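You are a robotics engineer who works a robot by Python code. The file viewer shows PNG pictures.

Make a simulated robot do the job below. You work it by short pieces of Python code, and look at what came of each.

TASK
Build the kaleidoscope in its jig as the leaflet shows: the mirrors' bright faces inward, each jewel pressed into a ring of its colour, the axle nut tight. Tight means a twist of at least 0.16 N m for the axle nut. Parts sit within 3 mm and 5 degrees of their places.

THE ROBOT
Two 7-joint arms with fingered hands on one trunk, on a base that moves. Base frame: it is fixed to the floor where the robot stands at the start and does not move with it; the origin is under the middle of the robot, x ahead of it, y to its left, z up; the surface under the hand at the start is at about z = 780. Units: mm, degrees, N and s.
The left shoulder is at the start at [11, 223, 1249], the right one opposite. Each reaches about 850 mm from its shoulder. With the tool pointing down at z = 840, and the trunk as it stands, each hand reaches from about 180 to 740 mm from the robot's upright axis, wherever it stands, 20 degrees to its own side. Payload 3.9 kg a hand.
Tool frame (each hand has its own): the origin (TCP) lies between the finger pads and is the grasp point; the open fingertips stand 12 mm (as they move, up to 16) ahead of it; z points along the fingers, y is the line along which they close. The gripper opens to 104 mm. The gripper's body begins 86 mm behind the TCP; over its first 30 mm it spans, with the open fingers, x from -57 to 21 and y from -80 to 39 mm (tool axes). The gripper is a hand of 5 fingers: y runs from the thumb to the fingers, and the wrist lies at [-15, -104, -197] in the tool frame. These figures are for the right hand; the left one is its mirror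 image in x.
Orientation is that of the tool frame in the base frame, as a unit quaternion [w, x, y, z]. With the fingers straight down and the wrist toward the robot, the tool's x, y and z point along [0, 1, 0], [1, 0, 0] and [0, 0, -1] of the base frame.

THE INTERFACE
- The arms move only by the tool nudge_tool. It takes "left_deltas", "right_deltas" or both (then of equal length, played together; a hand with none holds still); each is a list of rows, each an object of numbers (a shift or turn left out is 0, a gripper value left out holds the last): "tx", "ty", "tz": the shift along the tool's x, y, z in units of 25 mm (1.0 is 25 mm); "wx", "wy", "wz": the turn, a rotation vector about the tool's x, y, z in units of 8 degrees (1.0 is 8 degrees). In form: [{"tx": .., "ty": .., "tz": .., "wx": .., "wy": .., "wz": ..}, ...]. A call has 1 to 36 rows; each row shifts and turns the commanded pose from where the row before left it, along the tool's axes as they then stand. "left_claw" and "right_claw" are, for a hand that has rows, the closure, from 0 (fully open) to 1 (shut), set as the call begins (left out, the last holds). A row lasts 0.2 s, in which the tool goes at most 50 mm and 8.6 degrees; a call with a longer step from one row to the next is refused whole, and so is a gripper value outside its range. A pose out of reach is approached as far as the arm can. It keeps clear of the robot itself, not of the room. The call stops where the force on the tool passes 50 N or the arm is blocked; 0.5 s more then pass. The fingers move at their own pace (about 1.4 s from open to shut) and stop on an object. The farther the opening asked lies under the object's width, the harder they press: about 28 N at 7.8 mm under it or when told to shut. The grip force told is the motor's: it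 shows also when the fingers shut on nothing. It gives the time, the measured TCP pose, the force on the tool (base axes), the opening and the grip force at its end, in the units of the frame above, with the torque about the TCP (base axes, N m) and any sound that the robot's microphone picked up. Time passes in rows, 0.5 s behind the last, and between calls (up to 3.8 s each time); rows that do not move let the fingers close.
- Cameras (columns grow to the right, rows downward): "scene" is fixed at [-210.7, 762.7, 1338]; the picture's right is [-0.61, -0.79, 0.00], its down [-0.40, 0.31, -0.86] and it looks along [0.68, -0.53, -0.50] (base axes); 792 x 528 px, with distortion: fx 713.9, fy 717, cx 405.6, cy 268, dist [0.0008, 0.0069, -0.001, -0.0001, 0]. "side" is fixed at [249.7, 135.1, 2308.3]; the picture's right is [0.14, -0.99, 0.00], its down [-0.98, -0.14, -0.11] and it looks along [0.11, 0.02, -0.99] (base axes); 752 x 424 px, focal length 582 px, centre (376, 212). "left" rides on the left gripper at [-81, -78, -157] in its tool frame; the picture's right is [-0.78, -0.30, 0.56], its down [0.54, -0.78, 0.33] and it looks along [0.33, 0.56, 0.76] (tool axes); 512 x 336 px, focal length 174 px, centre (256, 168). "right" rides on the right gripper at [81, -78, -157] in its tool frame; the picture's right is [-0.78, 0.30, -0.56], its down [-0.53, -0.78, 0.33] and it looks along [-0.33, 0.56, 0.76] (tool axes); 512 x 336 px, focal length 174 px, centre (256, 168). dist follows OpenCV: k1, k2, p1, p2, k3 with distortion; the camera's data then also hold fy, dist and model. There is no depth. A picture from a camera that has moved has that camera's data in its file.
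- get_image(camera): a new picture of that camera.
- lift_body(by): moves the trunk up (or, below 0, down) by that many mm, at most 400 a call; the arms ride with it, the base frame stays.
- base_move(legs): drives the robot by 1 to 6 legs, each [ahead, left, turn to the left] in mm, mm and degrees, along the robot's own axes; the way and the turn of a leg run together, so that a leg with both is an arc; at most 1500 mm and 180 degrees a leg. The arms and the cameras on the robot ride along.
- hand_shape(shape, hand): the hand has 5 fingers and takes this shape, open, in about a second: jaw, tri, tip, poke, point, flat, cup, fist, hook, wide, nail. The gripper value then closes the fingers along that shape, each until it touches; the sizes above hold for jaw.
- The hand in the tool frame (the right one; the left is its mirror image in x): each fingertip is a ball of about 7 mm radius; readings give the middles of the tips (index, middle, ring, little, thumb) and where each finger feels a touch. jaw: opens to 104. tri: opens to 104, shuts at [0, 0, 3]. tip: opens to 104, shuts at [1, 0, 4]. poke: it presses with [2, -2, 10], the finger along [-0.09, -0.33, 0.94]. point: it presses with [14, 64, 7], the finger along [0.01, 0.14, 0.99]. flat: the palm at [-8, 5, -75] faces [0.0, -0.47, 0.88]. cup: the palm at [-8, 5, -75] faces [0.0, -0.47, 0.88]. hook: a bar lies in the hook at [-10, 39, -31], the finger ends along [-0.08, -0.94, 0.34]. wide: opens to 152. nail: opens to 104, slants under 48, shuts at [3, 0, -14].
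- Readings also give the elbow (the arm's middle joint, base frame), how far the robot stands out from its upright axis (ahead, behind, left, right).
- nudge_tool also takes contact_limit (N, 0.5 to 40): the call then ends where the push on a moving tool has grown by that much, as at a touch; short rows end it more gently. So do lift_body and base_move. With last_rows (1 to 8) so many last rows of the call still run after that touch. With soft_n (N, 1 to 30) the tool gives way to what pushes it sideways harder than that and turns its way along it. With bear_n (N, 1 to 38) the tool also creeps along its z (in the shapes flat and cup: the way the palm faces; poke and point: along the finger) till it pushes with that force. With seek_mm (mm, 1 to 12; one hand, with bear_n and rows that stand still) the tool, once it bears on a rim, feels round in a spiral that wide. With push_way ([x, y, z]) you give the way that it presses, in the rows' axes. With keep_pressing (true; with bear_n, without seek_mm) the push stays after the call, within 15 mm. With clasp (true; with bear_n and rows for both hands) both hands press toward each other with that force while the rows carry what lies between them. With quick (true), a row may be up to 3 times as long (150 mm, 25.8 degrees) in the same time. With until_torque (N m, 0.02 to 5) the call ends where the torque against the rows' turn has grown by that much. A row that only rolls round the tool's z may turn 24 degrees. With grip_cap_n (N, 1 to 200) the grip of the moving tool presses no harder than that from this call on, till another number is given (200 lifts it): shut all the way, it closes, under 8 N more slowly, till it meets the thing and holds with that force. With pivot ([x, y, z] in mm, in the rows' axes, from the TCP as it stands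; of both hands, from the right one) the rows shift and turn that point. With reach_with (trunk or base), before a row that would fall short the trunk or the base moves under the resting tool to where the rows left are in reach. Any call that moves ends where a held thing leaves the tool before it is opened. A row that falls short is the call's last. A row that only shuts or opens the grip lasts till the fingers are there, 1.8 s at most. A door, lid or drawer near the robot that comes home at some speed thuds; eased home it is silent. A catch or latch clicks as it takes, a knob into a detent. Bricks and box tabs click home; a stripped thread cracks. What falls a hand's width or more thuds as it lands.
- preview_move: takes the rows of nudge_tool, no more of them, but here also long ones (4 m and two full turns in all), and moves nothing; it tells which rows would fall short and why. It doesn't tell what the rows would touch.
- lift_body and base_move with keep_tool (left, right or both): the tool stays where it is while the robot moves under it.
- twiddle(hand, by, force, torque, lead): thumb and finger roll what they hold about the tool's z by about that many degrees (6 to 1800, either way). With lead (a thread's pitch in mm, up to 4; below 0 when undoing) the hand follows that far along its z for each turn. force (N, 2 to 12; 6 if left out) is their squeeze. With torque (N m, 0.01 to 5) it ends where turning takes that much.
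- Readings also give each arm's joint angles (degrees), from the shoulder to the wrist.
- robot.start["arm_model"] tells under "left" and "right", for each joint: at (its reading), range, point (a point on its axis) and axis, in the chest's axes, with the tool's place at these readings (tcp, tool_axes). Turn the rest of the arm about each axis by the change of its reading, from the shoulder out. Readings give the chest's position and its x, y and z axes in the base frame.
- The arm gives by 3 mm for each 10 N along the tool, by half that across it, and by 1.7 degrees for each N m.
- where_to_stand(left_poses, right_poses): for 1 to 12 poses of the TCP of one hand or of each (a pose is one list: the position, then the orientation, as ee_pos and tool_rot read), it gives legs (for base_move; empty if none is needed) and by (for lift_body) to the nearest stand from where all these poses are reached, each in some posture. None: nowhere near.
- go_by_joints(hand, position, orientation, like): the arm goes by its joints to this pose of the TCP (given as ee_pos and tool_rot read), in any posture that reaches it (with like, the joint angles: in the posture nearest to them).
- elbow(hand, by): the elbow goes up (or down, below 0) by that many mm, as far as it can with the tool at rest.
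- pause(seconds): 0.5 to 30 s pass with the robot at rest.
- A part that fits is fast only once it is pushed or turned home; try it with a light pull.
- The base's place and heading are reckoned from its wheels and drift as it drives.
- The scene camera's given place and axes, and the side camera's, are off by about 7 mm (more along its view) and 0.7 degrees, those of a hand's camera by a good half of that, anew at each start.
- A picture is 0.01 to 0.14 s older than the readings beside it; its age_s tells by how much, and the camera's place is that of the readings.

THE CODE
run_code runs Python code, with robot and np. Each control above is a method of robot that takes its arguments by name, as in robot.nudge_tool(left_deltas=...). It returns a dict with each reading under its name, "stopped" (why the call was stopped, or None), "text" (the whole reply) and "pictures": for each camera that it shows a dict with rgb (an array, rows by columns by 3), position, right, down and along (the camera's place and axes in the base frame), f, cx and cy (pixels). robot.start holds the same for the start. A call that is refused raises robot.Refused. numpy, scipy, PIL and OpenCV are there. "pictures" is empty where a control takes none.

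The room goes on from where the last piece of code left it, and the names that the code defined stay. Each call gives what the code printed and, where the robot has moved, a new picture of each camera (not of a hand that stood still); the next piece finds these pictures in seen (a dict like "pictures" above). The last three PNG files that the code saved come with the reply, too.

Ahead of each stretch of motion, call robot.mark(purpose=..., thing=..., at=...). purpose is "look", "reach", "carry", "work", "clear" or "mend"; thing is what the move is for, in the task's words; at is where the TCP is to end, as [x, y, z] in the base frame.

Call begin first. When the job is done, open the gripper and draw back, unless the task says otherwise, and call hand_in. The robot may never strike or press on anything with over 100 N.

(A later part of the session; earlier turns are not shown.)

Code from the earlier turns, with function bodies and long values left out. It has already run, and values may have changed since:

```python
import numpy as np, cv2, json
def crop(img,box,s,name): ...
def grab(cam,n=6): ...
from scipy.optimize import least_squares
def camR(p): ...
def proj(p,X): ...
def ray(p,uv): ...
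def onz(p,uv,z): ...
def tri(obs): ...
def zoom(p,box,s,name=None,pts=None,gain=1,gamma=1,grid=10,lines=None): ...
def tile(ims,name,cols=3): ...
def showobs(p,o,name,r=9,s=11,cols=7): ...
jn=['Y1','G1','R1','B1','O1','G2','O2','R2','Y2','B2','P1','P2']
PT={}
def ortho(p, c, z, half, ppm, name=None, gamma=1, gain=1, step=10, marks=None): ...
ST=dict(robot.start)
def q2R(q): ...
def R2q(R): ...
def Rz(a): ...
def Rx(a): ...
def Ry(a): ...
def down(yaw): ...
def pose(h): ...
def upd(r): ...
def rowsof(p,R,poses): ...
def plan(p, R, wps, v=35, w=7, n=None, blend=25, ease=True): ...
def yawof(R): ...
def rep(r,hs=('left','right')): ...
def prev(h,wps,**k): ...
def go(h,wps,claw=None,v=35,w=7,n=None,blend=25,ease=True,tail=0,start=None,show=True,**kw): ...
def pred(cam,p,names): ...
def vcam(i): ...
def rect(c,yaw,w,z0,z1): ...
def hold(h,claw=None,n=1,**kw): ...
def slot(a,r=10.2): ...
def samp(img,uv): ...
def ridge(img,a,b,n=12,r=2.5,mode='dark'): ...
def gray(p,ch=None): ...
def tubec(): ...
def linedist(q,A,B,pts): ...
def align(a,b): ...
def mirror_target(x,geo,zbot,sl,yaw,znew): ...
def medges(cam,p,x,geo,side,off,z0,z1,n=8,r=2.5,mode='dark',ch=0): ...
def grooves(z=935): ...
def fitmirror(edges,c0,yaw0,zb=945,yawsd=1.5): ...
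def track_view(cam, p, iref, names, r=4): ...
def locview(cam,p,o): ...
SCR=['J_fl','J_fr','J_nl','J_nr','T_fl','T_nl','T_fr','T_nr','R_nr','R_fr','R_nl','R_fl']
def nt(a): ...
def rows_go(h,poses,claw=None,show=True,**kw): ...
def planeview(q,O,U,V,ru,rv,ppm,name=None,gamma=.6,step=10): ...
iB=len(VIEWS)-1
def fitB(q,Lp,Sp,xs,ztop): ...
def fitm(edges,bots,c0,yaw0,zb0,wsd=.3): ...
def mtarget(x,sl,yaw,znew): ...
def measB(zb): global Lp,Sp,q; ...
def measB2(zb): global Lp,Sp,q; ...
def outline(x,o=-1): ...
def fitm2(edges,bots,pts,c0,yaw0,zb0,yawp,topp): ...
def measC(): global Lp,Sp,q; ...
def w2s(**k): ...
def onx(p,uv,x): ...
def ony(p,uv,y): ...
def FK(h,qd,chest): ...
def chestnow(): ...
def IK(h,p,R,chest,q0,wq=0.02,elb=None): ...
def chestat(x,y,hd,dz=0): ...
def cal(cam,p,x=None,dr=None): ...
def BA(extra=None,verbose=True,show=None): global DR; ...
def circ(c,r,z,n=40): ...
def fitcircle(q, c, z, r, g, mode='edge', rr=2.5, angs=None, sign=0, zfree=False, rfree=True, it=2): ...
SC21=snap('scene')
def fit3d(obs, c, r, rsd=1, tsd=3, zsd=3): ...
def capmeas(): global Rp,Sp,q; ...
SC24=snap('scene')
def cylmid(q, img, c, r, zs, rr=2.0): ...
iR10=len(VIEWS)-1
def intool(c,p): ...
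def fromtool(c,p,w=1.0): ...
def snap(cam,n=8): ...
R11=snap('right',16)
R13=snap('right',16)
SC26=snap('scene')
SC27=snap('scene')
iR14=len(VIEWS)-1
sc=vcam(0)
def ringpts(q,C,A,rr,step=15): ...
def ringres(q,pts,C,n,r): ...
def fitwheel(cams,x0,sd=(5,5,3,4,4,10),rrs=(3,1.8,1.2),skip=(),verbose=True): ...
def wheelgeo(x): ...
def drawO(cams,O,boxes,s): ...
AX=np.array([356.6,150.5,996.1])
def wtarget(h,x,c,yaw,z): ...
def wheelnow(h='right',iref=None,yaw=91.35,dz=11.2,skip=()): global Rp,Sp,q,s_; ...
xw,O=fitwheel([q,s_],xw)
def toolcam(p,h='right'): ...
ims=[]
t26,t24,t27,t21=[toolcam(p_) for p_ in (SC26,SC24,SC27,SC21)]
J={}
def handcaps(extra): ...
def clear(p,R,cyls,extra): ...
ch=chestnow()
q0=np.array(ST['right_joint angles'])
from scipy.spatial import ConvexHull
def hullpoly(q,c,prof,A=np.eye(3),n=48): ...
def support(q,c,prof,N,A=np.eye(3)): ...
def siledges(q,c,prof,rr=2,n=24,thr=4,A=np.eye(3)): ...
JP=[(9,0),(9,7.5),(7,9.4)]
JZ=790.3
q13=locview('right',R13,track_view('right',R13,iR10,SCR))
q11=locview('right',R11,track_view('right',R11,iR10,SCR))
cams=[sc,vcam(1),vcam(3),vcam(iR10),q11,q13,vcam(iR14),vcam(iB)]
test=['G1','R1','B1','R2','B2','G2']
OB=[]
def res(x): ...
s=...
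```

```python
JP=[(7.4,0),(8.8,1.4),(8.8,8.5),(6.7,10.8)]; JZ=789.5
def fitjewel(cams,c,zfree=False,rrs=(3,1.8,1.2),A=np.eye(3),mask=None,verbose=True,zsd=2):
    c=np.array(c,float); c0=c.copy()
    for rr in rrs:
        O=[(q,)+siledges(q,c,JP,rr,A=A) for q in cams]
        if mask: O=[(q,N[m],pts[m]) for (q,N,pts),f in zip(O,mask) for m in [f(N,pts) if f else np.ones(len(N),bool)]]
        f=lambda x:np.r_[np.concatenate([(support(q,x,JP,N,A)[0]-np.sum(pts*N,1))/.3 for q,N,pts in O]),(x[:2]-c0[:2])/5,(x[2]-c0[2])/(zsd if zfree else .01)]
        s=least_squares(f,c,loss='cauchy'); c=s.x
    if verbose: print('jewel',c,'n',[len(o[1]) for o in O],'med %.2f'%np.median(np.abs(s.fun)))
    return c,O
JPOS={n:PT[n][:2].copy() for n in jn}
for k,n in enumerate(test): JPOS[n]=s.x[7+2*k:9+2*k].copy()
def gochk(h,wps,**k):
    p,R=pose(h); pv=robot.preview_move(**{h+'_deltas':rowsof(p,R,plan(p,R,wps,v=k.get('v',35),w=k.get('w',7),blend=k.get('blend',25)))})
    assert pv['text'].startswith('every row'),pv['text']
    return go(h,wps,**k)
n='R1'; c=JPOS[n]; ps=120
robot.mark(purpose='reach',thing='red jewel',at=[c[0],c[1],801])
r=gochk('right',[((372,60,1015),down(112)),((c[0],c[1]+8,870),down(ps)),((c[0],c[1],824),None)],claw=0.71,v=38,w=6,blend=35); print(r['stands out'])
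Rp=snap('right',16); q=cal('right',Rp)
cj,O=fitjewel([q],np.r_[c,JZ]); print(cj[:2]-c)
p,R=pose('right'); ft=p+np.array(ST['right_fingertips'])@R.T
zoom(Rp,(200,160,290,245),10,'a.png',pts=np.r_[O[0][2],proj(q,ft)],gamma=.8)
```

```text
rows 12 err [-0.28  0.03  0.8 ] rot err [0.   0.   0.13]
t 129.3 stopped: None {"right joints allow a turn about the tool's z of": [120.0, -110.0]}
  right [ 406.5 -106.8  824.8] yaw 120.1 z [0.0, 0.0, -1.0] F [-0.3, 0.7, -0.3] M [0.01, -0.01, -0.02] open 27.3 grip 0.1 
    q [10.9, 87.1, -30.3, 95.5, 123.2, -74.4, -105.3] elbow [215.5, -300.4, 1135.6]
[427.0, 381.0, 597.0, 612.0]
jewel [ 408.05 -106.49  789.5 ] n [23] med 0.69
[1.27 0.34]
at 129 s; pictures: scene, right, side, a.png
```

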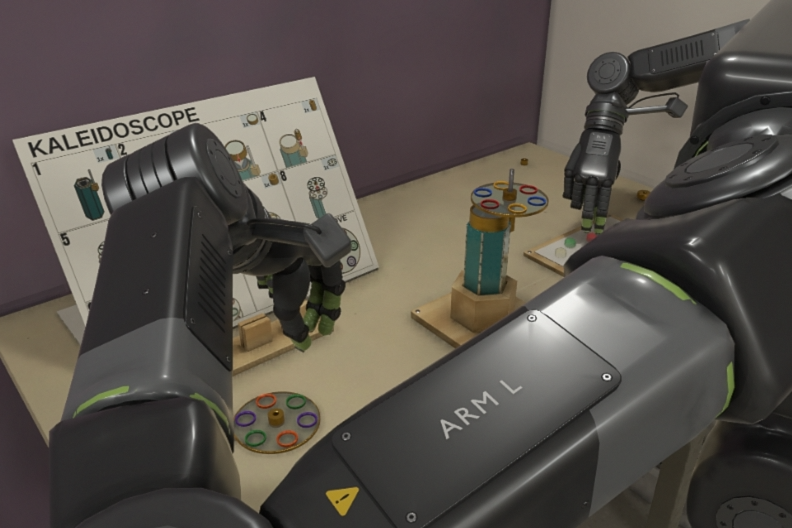

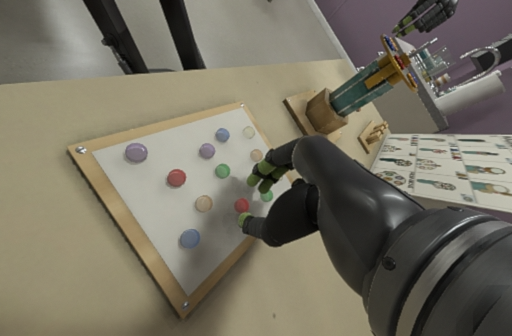

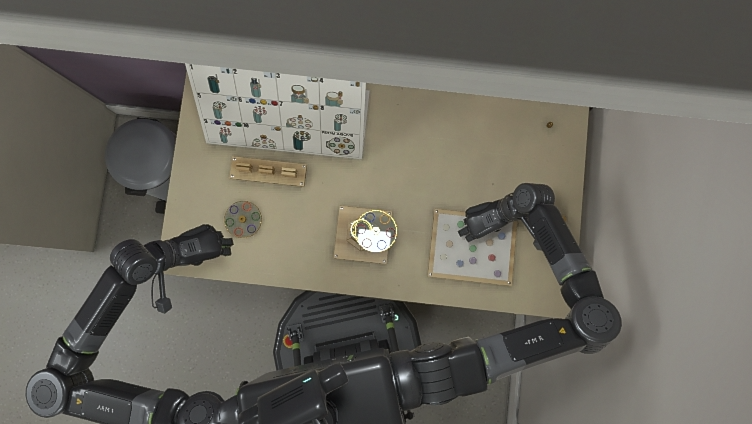

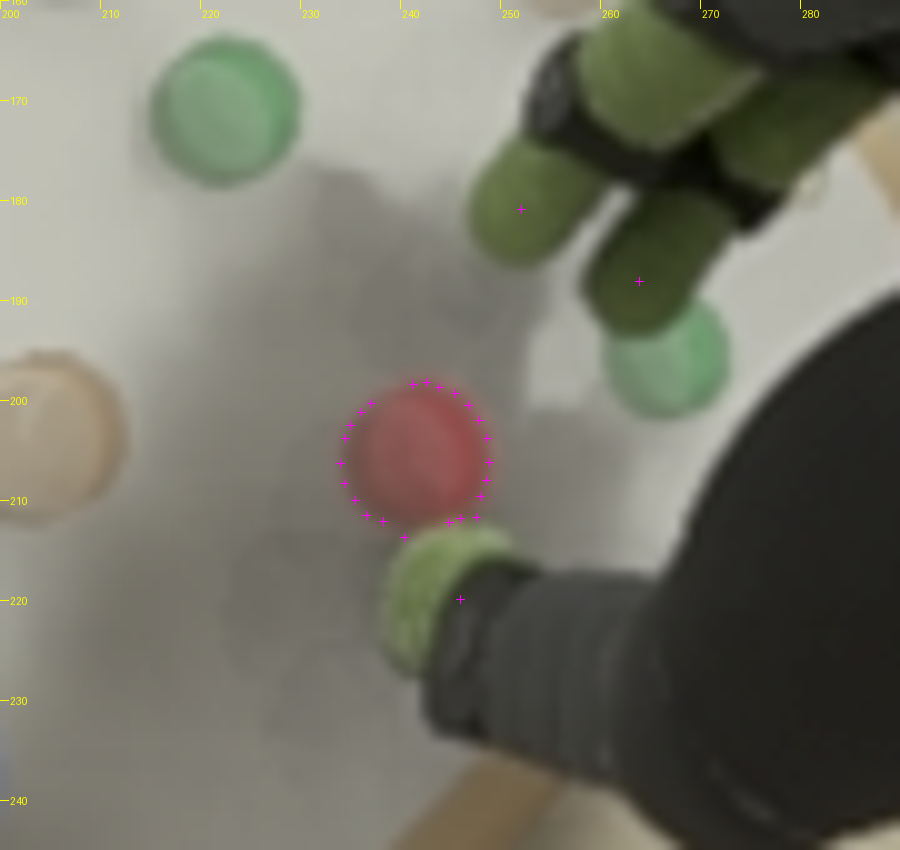

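```python
import inspect
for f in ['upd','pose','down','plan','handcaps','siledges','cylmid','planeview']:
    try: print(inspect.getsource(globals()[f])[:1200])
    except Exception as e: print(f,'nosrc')
Rp=snap('right',12); Sp=snap('scene',8); Dp=snap('side',8)
zoom(Rp,(0,0,512,336),2.5,'a.png',gamma=.8,grid=50,pts=proj(cal('right',Rp),[np.r_[v[:2],800] for v in JPOS.values()]))
zoom(Sp,(0,0,792,528),1.7,'b.png',grid=50)
print(JPOS, JP, pose('right'))
```

```text
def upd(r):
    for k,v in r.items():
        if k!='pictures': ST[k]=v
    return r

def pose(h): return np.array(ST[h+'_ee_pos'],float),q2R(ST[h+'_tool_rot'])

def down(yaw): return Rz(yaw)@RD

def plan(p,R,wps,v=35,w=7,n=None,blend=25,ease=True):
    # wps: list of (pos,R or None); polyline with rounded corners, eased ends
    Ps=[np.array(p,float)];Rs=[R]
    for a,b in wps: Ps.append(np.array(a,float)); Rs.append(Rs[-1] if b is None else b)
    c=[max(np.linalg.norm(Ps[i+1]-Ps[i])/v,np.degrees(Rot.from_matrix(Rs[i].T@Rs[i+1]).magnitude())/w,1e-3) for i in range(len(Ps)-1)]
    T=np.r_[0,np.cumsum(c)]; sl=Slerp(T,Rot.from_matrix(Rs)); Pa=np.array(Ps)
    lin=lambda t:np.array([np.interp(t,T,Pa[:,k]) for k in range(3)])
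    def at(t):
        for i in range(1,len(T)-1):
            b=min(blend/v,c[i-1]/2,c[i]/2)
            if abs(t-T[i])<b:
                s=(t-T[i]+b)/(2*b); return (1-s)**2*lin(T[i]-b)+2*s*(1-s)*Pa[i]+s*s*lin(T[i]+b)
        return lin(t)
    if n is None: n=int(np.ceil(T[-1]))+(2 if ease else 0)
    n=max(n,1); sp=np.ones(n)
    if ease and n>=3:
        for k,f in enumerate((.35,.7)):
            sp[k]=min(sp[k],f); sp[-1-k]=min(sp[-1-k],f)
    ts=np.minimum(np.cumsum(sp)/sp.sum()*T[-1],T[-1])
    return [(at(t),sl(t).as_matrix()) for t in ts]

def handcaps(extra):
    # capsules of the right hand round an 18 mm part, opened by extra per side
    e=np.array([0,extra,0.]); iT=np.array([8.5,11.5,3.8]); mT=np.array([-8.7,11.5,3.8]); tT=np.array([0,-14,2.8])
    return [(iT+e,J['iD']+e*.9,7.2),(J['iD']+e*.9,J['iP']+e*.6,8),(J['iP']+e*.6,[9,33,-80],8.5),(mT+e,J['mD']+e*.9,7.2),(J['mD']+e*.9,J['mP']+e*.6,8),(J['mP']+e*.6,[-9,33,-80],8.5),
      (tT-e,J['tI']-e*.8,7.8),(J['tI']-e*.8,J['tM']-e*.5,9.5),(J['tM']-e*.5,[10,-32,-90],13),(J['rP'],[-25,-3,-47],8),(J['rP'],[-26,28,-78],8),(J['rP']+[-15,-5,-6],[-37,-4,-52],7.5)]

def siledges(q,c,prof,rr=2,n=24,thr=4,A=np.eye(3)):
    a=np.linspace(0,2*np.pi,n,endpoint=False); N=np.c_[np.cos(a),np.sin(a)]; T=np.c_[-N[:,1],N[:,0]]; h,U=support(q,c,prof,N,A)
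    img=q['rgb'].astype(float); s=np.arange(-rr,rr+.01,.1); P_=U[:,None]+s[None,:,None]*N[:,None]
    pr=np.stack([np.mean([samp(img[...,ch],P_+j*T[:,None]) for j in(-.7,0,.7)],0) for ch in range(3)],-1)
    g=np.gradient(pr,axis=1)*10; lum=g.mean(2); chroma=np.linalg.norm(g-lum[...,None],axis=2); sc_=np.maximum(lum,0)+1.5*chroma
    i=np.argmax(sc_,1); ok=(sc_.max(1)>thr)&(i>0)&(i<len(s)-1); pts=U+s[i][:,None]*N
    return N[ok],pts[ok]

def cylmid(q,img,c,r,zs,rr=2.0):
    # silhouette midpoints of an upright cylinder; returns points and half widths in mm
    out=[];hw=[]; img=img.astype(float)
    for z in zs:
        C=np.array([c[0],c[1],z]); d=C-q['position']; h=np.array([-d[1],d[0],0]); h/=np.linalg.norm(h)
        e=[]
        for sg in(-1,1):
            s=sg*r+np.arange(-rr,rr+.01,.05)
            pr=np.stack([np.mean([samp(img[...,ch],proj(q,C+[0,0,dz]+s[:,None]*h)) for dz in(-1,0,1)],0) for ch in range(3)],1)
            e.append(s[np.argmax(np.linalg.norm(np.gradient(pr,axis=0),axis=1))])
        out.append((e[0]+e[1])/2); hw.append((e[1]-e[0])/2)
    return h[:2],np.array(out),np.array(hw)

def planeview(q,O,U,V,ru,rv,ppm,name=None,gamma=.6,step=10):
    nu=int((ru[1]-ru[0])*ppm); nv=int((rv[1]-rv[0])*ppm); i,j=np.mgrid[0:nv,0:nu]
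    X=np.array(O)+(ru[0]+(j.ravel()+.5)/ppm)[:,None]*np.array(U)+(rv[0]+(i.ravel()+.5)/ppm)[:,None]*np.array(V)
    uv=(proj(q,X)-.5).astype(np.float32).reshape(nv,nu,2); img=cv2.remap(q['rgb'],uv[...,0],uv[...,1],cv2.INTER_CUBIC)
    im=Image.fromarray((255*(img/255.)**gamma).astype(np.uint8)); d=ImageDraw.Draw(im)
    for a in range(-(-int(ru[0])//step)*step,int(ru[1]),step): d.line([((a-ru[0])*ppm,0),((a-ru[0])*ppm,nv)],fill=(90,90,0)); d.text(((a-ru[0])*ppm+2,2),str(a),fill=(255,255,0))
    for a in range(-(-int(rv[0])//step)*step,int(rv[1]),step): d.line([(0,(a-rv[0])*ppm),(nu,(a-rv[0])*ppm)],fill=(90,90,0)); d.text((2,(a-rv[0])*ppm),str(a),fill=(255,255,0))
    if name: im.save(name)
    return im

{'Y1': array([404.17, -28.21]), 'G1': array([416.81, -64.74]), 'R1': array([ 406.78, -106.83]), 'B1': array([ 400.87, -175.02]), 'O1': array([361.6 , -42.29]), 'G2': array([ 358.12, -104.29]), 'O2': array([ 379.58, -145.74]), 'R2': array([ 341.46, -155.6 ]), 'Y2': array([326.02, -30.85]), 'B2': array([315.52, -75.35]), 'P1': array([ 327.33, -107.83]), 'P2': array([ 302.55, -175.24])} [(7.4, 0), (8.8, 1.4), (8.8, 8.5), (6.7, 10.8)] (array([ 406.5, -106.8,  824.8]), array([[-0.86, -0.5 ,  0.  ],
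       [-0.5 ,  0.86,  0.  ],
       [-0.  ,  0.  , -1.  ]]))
at 129 s; pictures: a.png, b.png
```

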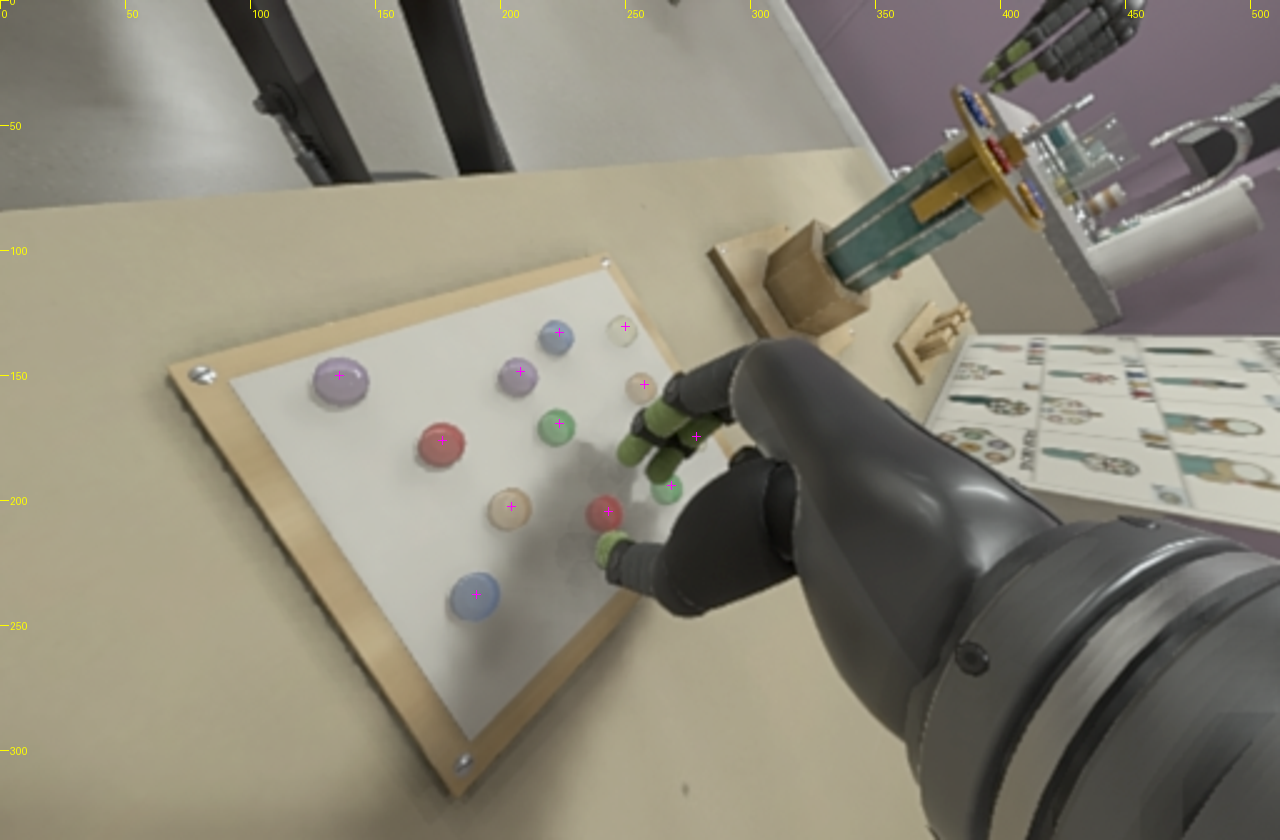

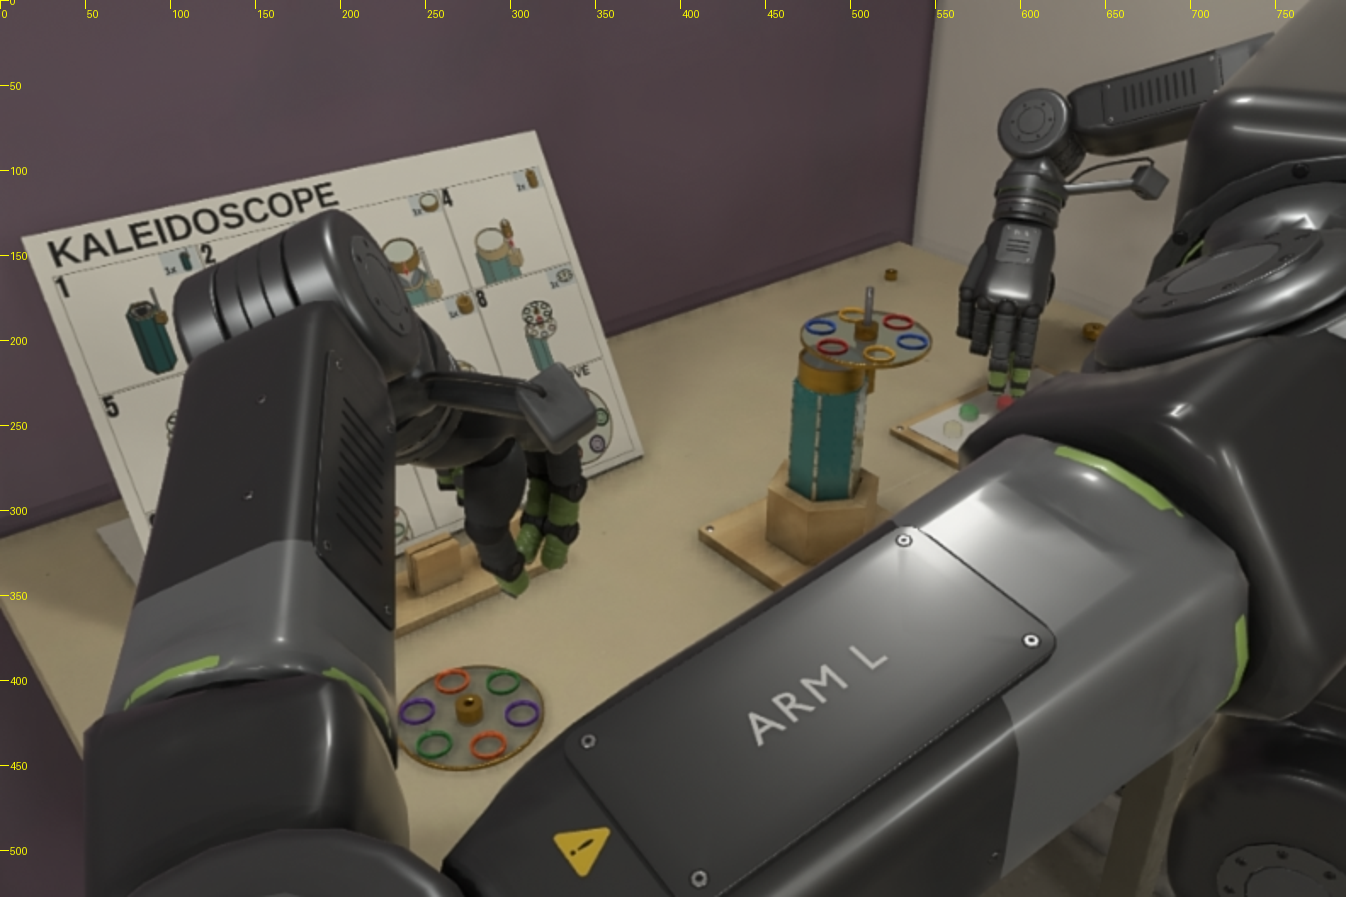

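```python
robot.mark(purpose='reach',thing='red jewel',at=[407.5,-106.7,800.5])
Rg=down(120)
rows_go('right',[(np.array([407.5,-106.7,z]),Rg) for z in (818,812,807,804,802,800.5,799.3)],contact_limit=3)
r=hold('right',1.0,grip_cap_n=7)
print(r['text'])
```

```text
err [ 0.6 -0.8  2.4]
t 131.4 stopped: stopped in row 7 (right hand): the force on the tool changed by as much as was asked; the commanded pose now lies on the row's line, as far along as the tool got {"right joints allow a turn about the tool's z of": [120.0, -100.0], 'stopped in row 7 (right hand)': "the force on the tool changed by as much as was asked; the commanded pose now lies on the row's line, as far along as the tool got"}
  right [ 408.1 -107.5  801.7] yaw 120.1 z [0.0, 0.0, -1.0] F [0.6, -0.2, 0.6] M [0.01, 0.03, -0.02] open 27.3 grip 0.1 
    q [10.8, 83.7, -30.8, 93.1, 120.5, -74.3, -106.1] elbow [216.5, -295.9, 1117.4]
t 133.5 stopped: None {'left_mean force': [0.04, 0.16, -0.11], 'right_mean force': [-0.11, 0.05, 0.81], 'right_touch': [[5.9, 6.1, 5.7], [-4.4, 7.0, 3.7], None, None, [1.4, -8.8, 3.8]], "right joints allow a turn about the tool's z of": [120.0, -100.0]}
  right [ 407.4 -106.9  801.7] yaw 120.0 z [0.001, -0.002, -1.0] F [0.4, -0.5, 1.7] M [0.0, 0.0, 0.01] open 8.2 grip 7.3 
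    q [10.8, 83.6, -30.8, 93.2, 120.3, -74.3, -105.9] elbow [216.5, -295.9, 1117.4]
  tips [[10.0, 8.8, 4.6], [-7.9, 10.7, 4.1], [-24.8, -5.8, -64.0], [-36.2, -6.0, -70.3], [-0.6, -15.8, 3.2]]
t: 133.5
left_ee_pos: [259.9, 505.7, 960.3]
left_tool_rot: [0.044, 0.969, 0.241, 0.015]
left_wrist_force: [0.2, 0.2, 0.2]
left_mean force: [0.04, 0.16, -0.11]
left_moment: [0.01, 0.01, -0.01]
left_opening: 9.2
left_gripper_force: 0.1
left_shape: tri
left_fingertips: [[-9.1, 11.7, 3.9], [7.5, 12.1, 3.8], [25.1, -7.1, -54.6], [36.0, -9.3, -62.2], [-0.3, -12.7, 2.4]]
left_joint angles: [60.9, 68.7, -55.1, 120.2, 107.4, -65.0, -38.3]
left_elbow: [-59.9, 741.0, 1099.2]
right_ee_pos: [407.4, -106.9, 801.7]
right_tool_rot: [0.0, -0.259, 0.966, -0.001]
right_wrist_force: [0.4, -0.5, 1.7]
right_mean force: [-0.11, 0.05, 0.81]
right_moment: [0.0, 0.0, 0.01]
right_opening: 8.2
right_gripper_force: 7.3
right_shape: tri
right_fingertips: [[10.0, 8.8, 4.6], [-7.9, 10.7, 4.1], [-24.8, -5.8, -64.0], [-36.2, -6.0, -70.3], [-0.6, -15.8, 3.2]]
right_touch: [[5.9, 6.1, 5.7], [-4.4, 7.0, 3.7], -, -, [1.4, -8.8, 3.8]]
right_joint angles: [10.8, 83.6, -30.8, 93.2, 120.3, -74.3, -105.9]
right_elbow: [216.5, -295.9, 1117.4]
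right joints allow a turn about the tool's z of: [120.0, -100.0]
trunk travel left (down, up): [-277.0, 115.0]
robot x, y, heading: [-15.2, 202.7, 20.0]
stands out: [427.0, 381.0, 597.0, 611.0]
chest position: [-31.1, 195.0, 1161.7]
chest axes: [[0.9385, 0.3418, -0.0485], [-0.3422, 0.9396, 0.0006], [0.0458, 0.0161, 0.9988]]
at 134 s; pictures: scene, right, side
```

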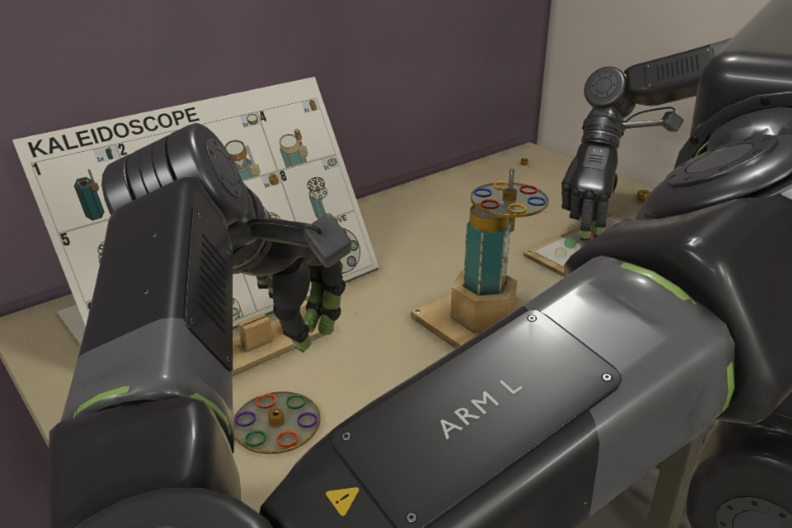

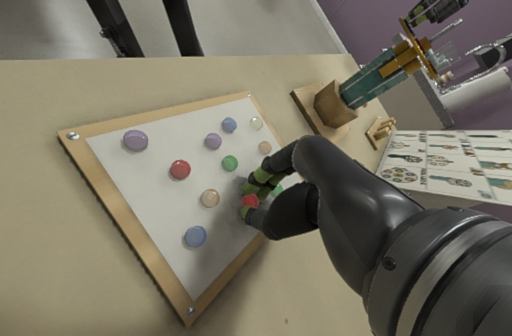

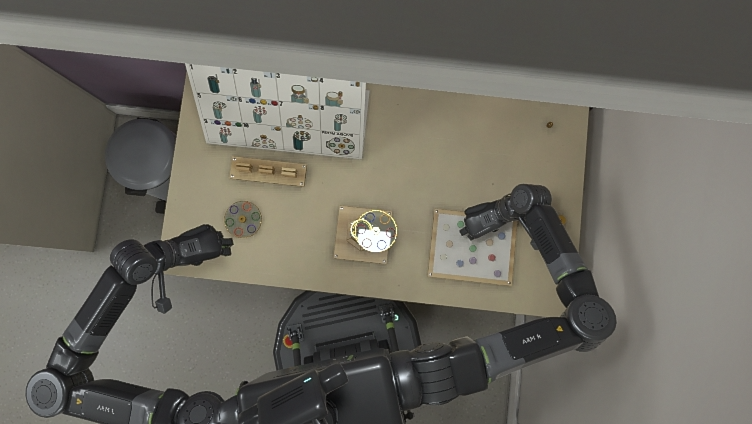

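```python
def circ3(P):
    P=np.array(P,float)[:,:2]; A=2*(P[1:]-P[0]); b=np.sum(P[1:]**2,1)-np.sum(P[0]**2); c=np.linalg.solve(A,b); return c,np.linalg.norm(P[0]-c)
def inhand(h='right'):
    t=np.array(ST[h+'_fingertips'])[[0,1,4]]; c,r=circ3(t); print('tips circle',c,r)
    return c+[0,.5]
cj=inhand(); JB=801.7-789.5
Rp=snap('right',16); q=cal('right',Rp)
p,R=pose('right')
c,O=fitjewel([q],np.r_[(p+R@np.r_[cj,0])[:2],JZ]); print('in tool',R.T@(c-p))
zoom(Rp,(220,165,290,235),12,'a.png',gamma=.7,pts=O[0][2])
ring=lambda al,x=None:(xw if x is None else x)[:2]+35*nt(al)[0][:2]
Rt=down(180); tg=np.r_[ring(270.8),0]-Rt@np.r_[cj,0]; tg[2]=960+JB+6; print(tg)
wps=[(p+[0,0,45],R),(np.r_[tg[:2]+[8,-70],tg[2]+14],down(168)),(tg+[0,-8,8],Rt),(tg,Rt)]
pv=robot.preview_move(right_deltas=rowsof(p,R,plan(p,R,wps))); print(pv['text'][:600])
```

```text
tips circle [-0.14 -1.42] 14.390996823754064
jewel [ 409.25 -108.08  789.5 ] n [17] med 0.43
in tool [-1.02 -1.92 12.2 ]
[355.9 115.6 978.2]
every row is in reach
right fingertips at the last pose, as now bent (base frame): [[348.0, 106.0, 974.0], [346.0, 124.0, 974.0], [363.0, 141.0, 1042.0], [363.0, 152.0, 1048.0], [372.0, 116.0, 975.0]]
at 134 s; pictures: scene, side, a.png
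```

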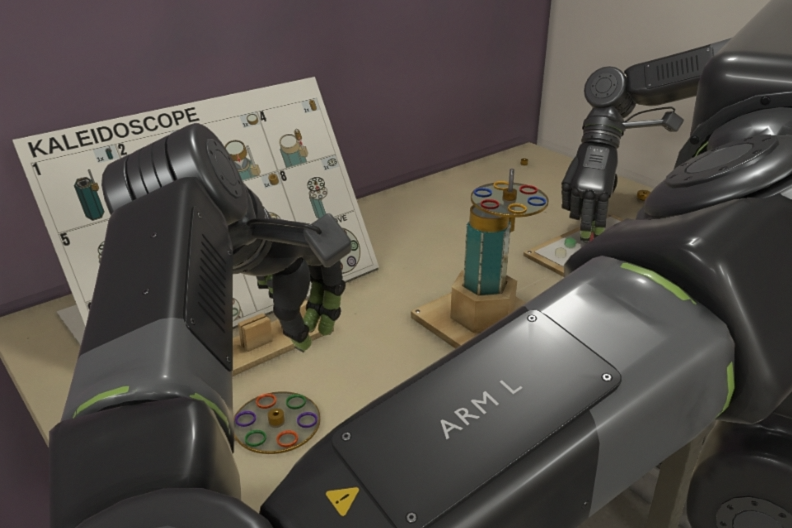

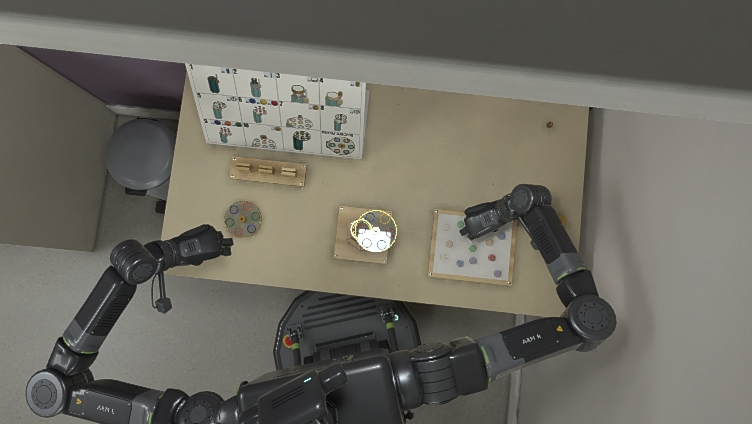

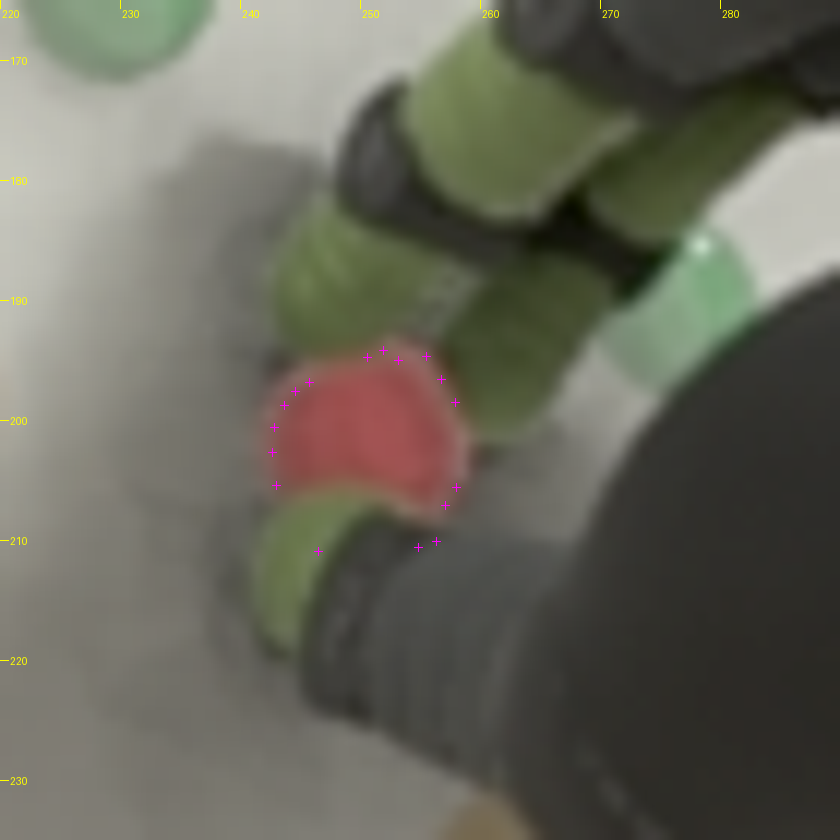

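```python
robot.mark(purpose='carry',thing='red jewel',at=[tg[0],tg[1],969.5])
r=go('right',wps,v=32,w=6.5)
print(r['right_touch'],r['right_fingertips'])
Rp=snap('right',16); Sp=snap('scene',8)
tile([zoom(Rp,(190,130,330,260),6,gamma=.7),zoom(Sp,(460,130,580,240),7,gamma=.8)],'a.png')
```

```text
rows 14 err [ 2.   0.9 -0.6] rot err [ 0.    0.   -0.32]
t 136.8 stopped: None {'right_touch': [[8.0, 6.2, 5.2], [-5.9, 7.5, 3.8], None, None, [0.7, -9.1, 5.0]], "right joints allow a turn about the tool's z of": [120.0, -100.0]}
  right [357.9 116.5 977.6] yaw 179.7 z [0.0, 0.0, -1.0] F [-0.3, 0.0, 0.2] M [0.0, 0.02, 0.0] open 6.4 grip 7.1 
    q [78.8, 50.1, -68.9, 108.5, 122.5, -108.1, -93.2] elbow [373.3, -149.4, 1113.1]
[[8.0, 6.2, 5.2], [-5.9, 7.5, 3.8], None, None, [0.7, -9.1, 5.0]] [[9.7, 9.5, 4.4], [-9.2, 10.9, 3.8], [-24.8, -4.0, -66.0], [-37.1, -6.6, -69.3], [0.9, -14.2, 2.3]]
at 137 s; pictures: scene, right, side, a.png
```

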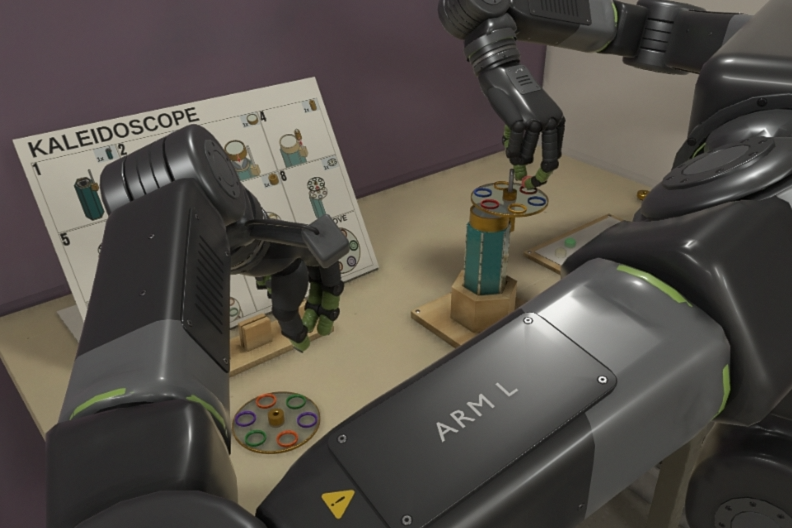

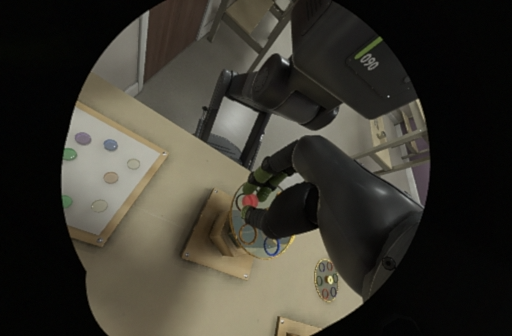

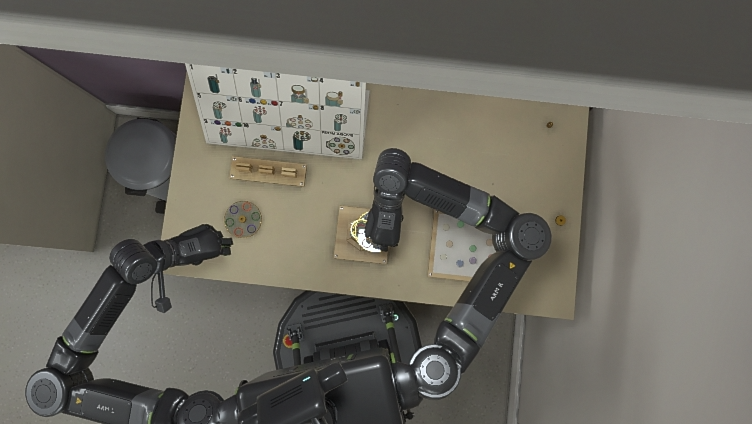

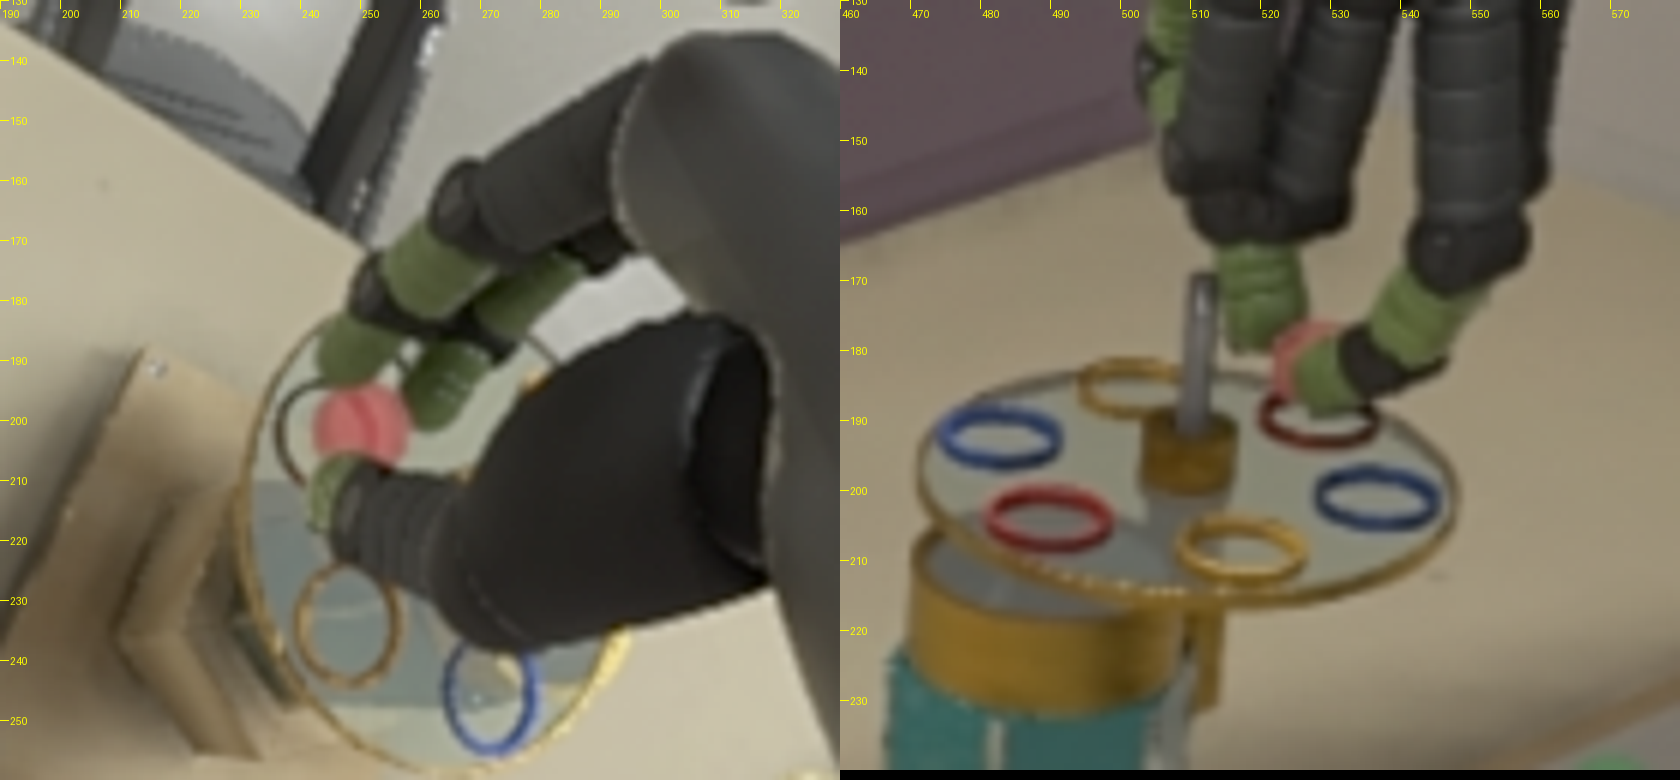

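```python
q=cal('right',Rp); s_=cal('scene',Sp); p,R=pose('right')
xs,Os=fitwheel([s_],xw,sd=(2,2,.3,1,1,5))
xh,Oh=fitwheel([q],xw,sd=(3,3,.3,.5,.5,5),skip=(0,1,2))
print('xw',xw)
def freeN(N,pts): return np.ones(len(N),bool)
c0=p+R@np.r_[cj,JB]
ch,Ojh=fitjewel([q],c0); print('hand jewel in tool',R.T@(ch-p))
cs,Ojs=fitjewel([s_],c0,mask=[lambda N,pts:(N[:,0]<0.3)&(N[:,1]<0.6)])
print('ring scene',wheelgeo(xs)[1][3],'ring hand',wheelgeo(xh)[1][3],'c0',c0)
a=drawO([q],Oh,[(220,175,300,260)],[10])[0]; b=drawO([s_],Os,[(465,160,560,225)],[10])[0]
tile([a,b],'a.png')
Dp=snap('side',6); zoom(Dp,(330,130,570,300),6,'b.png',gamma=.7)
zoom(Sp,(420,0,640,150),6,'c.png',gamma=.6)
```

```text
wheel [356.27 150.6  958.33  -0.     0.17  90.88] n 129 med 0.37 sd [0.44 0.47 0.28 0.16 0.16 0.26]
wheel [357.51 149.98 958.32   0.48  -0.5   90.73] n 54 med 0.30 sd [0.16 0.29 0.28 0.78 0.57 0.27]
xw [356.33 150.73 958.37  -0.13   0.04  90.83]
jewel [359.09 116.18 965.4 ] n [21] med 0.57
hand jewel in tool [ 0.31 -1.19 12.2 ]
jewel [355.58 117.51 965.4 ] n [10] med 0.16
ring scene [356.81 115.6  958.43] ring hand [357.95 114.98 958.01] c0 [358.82 116.63 965.4 ]
at 137 s; pictures: a.png, b.png, c.png
```

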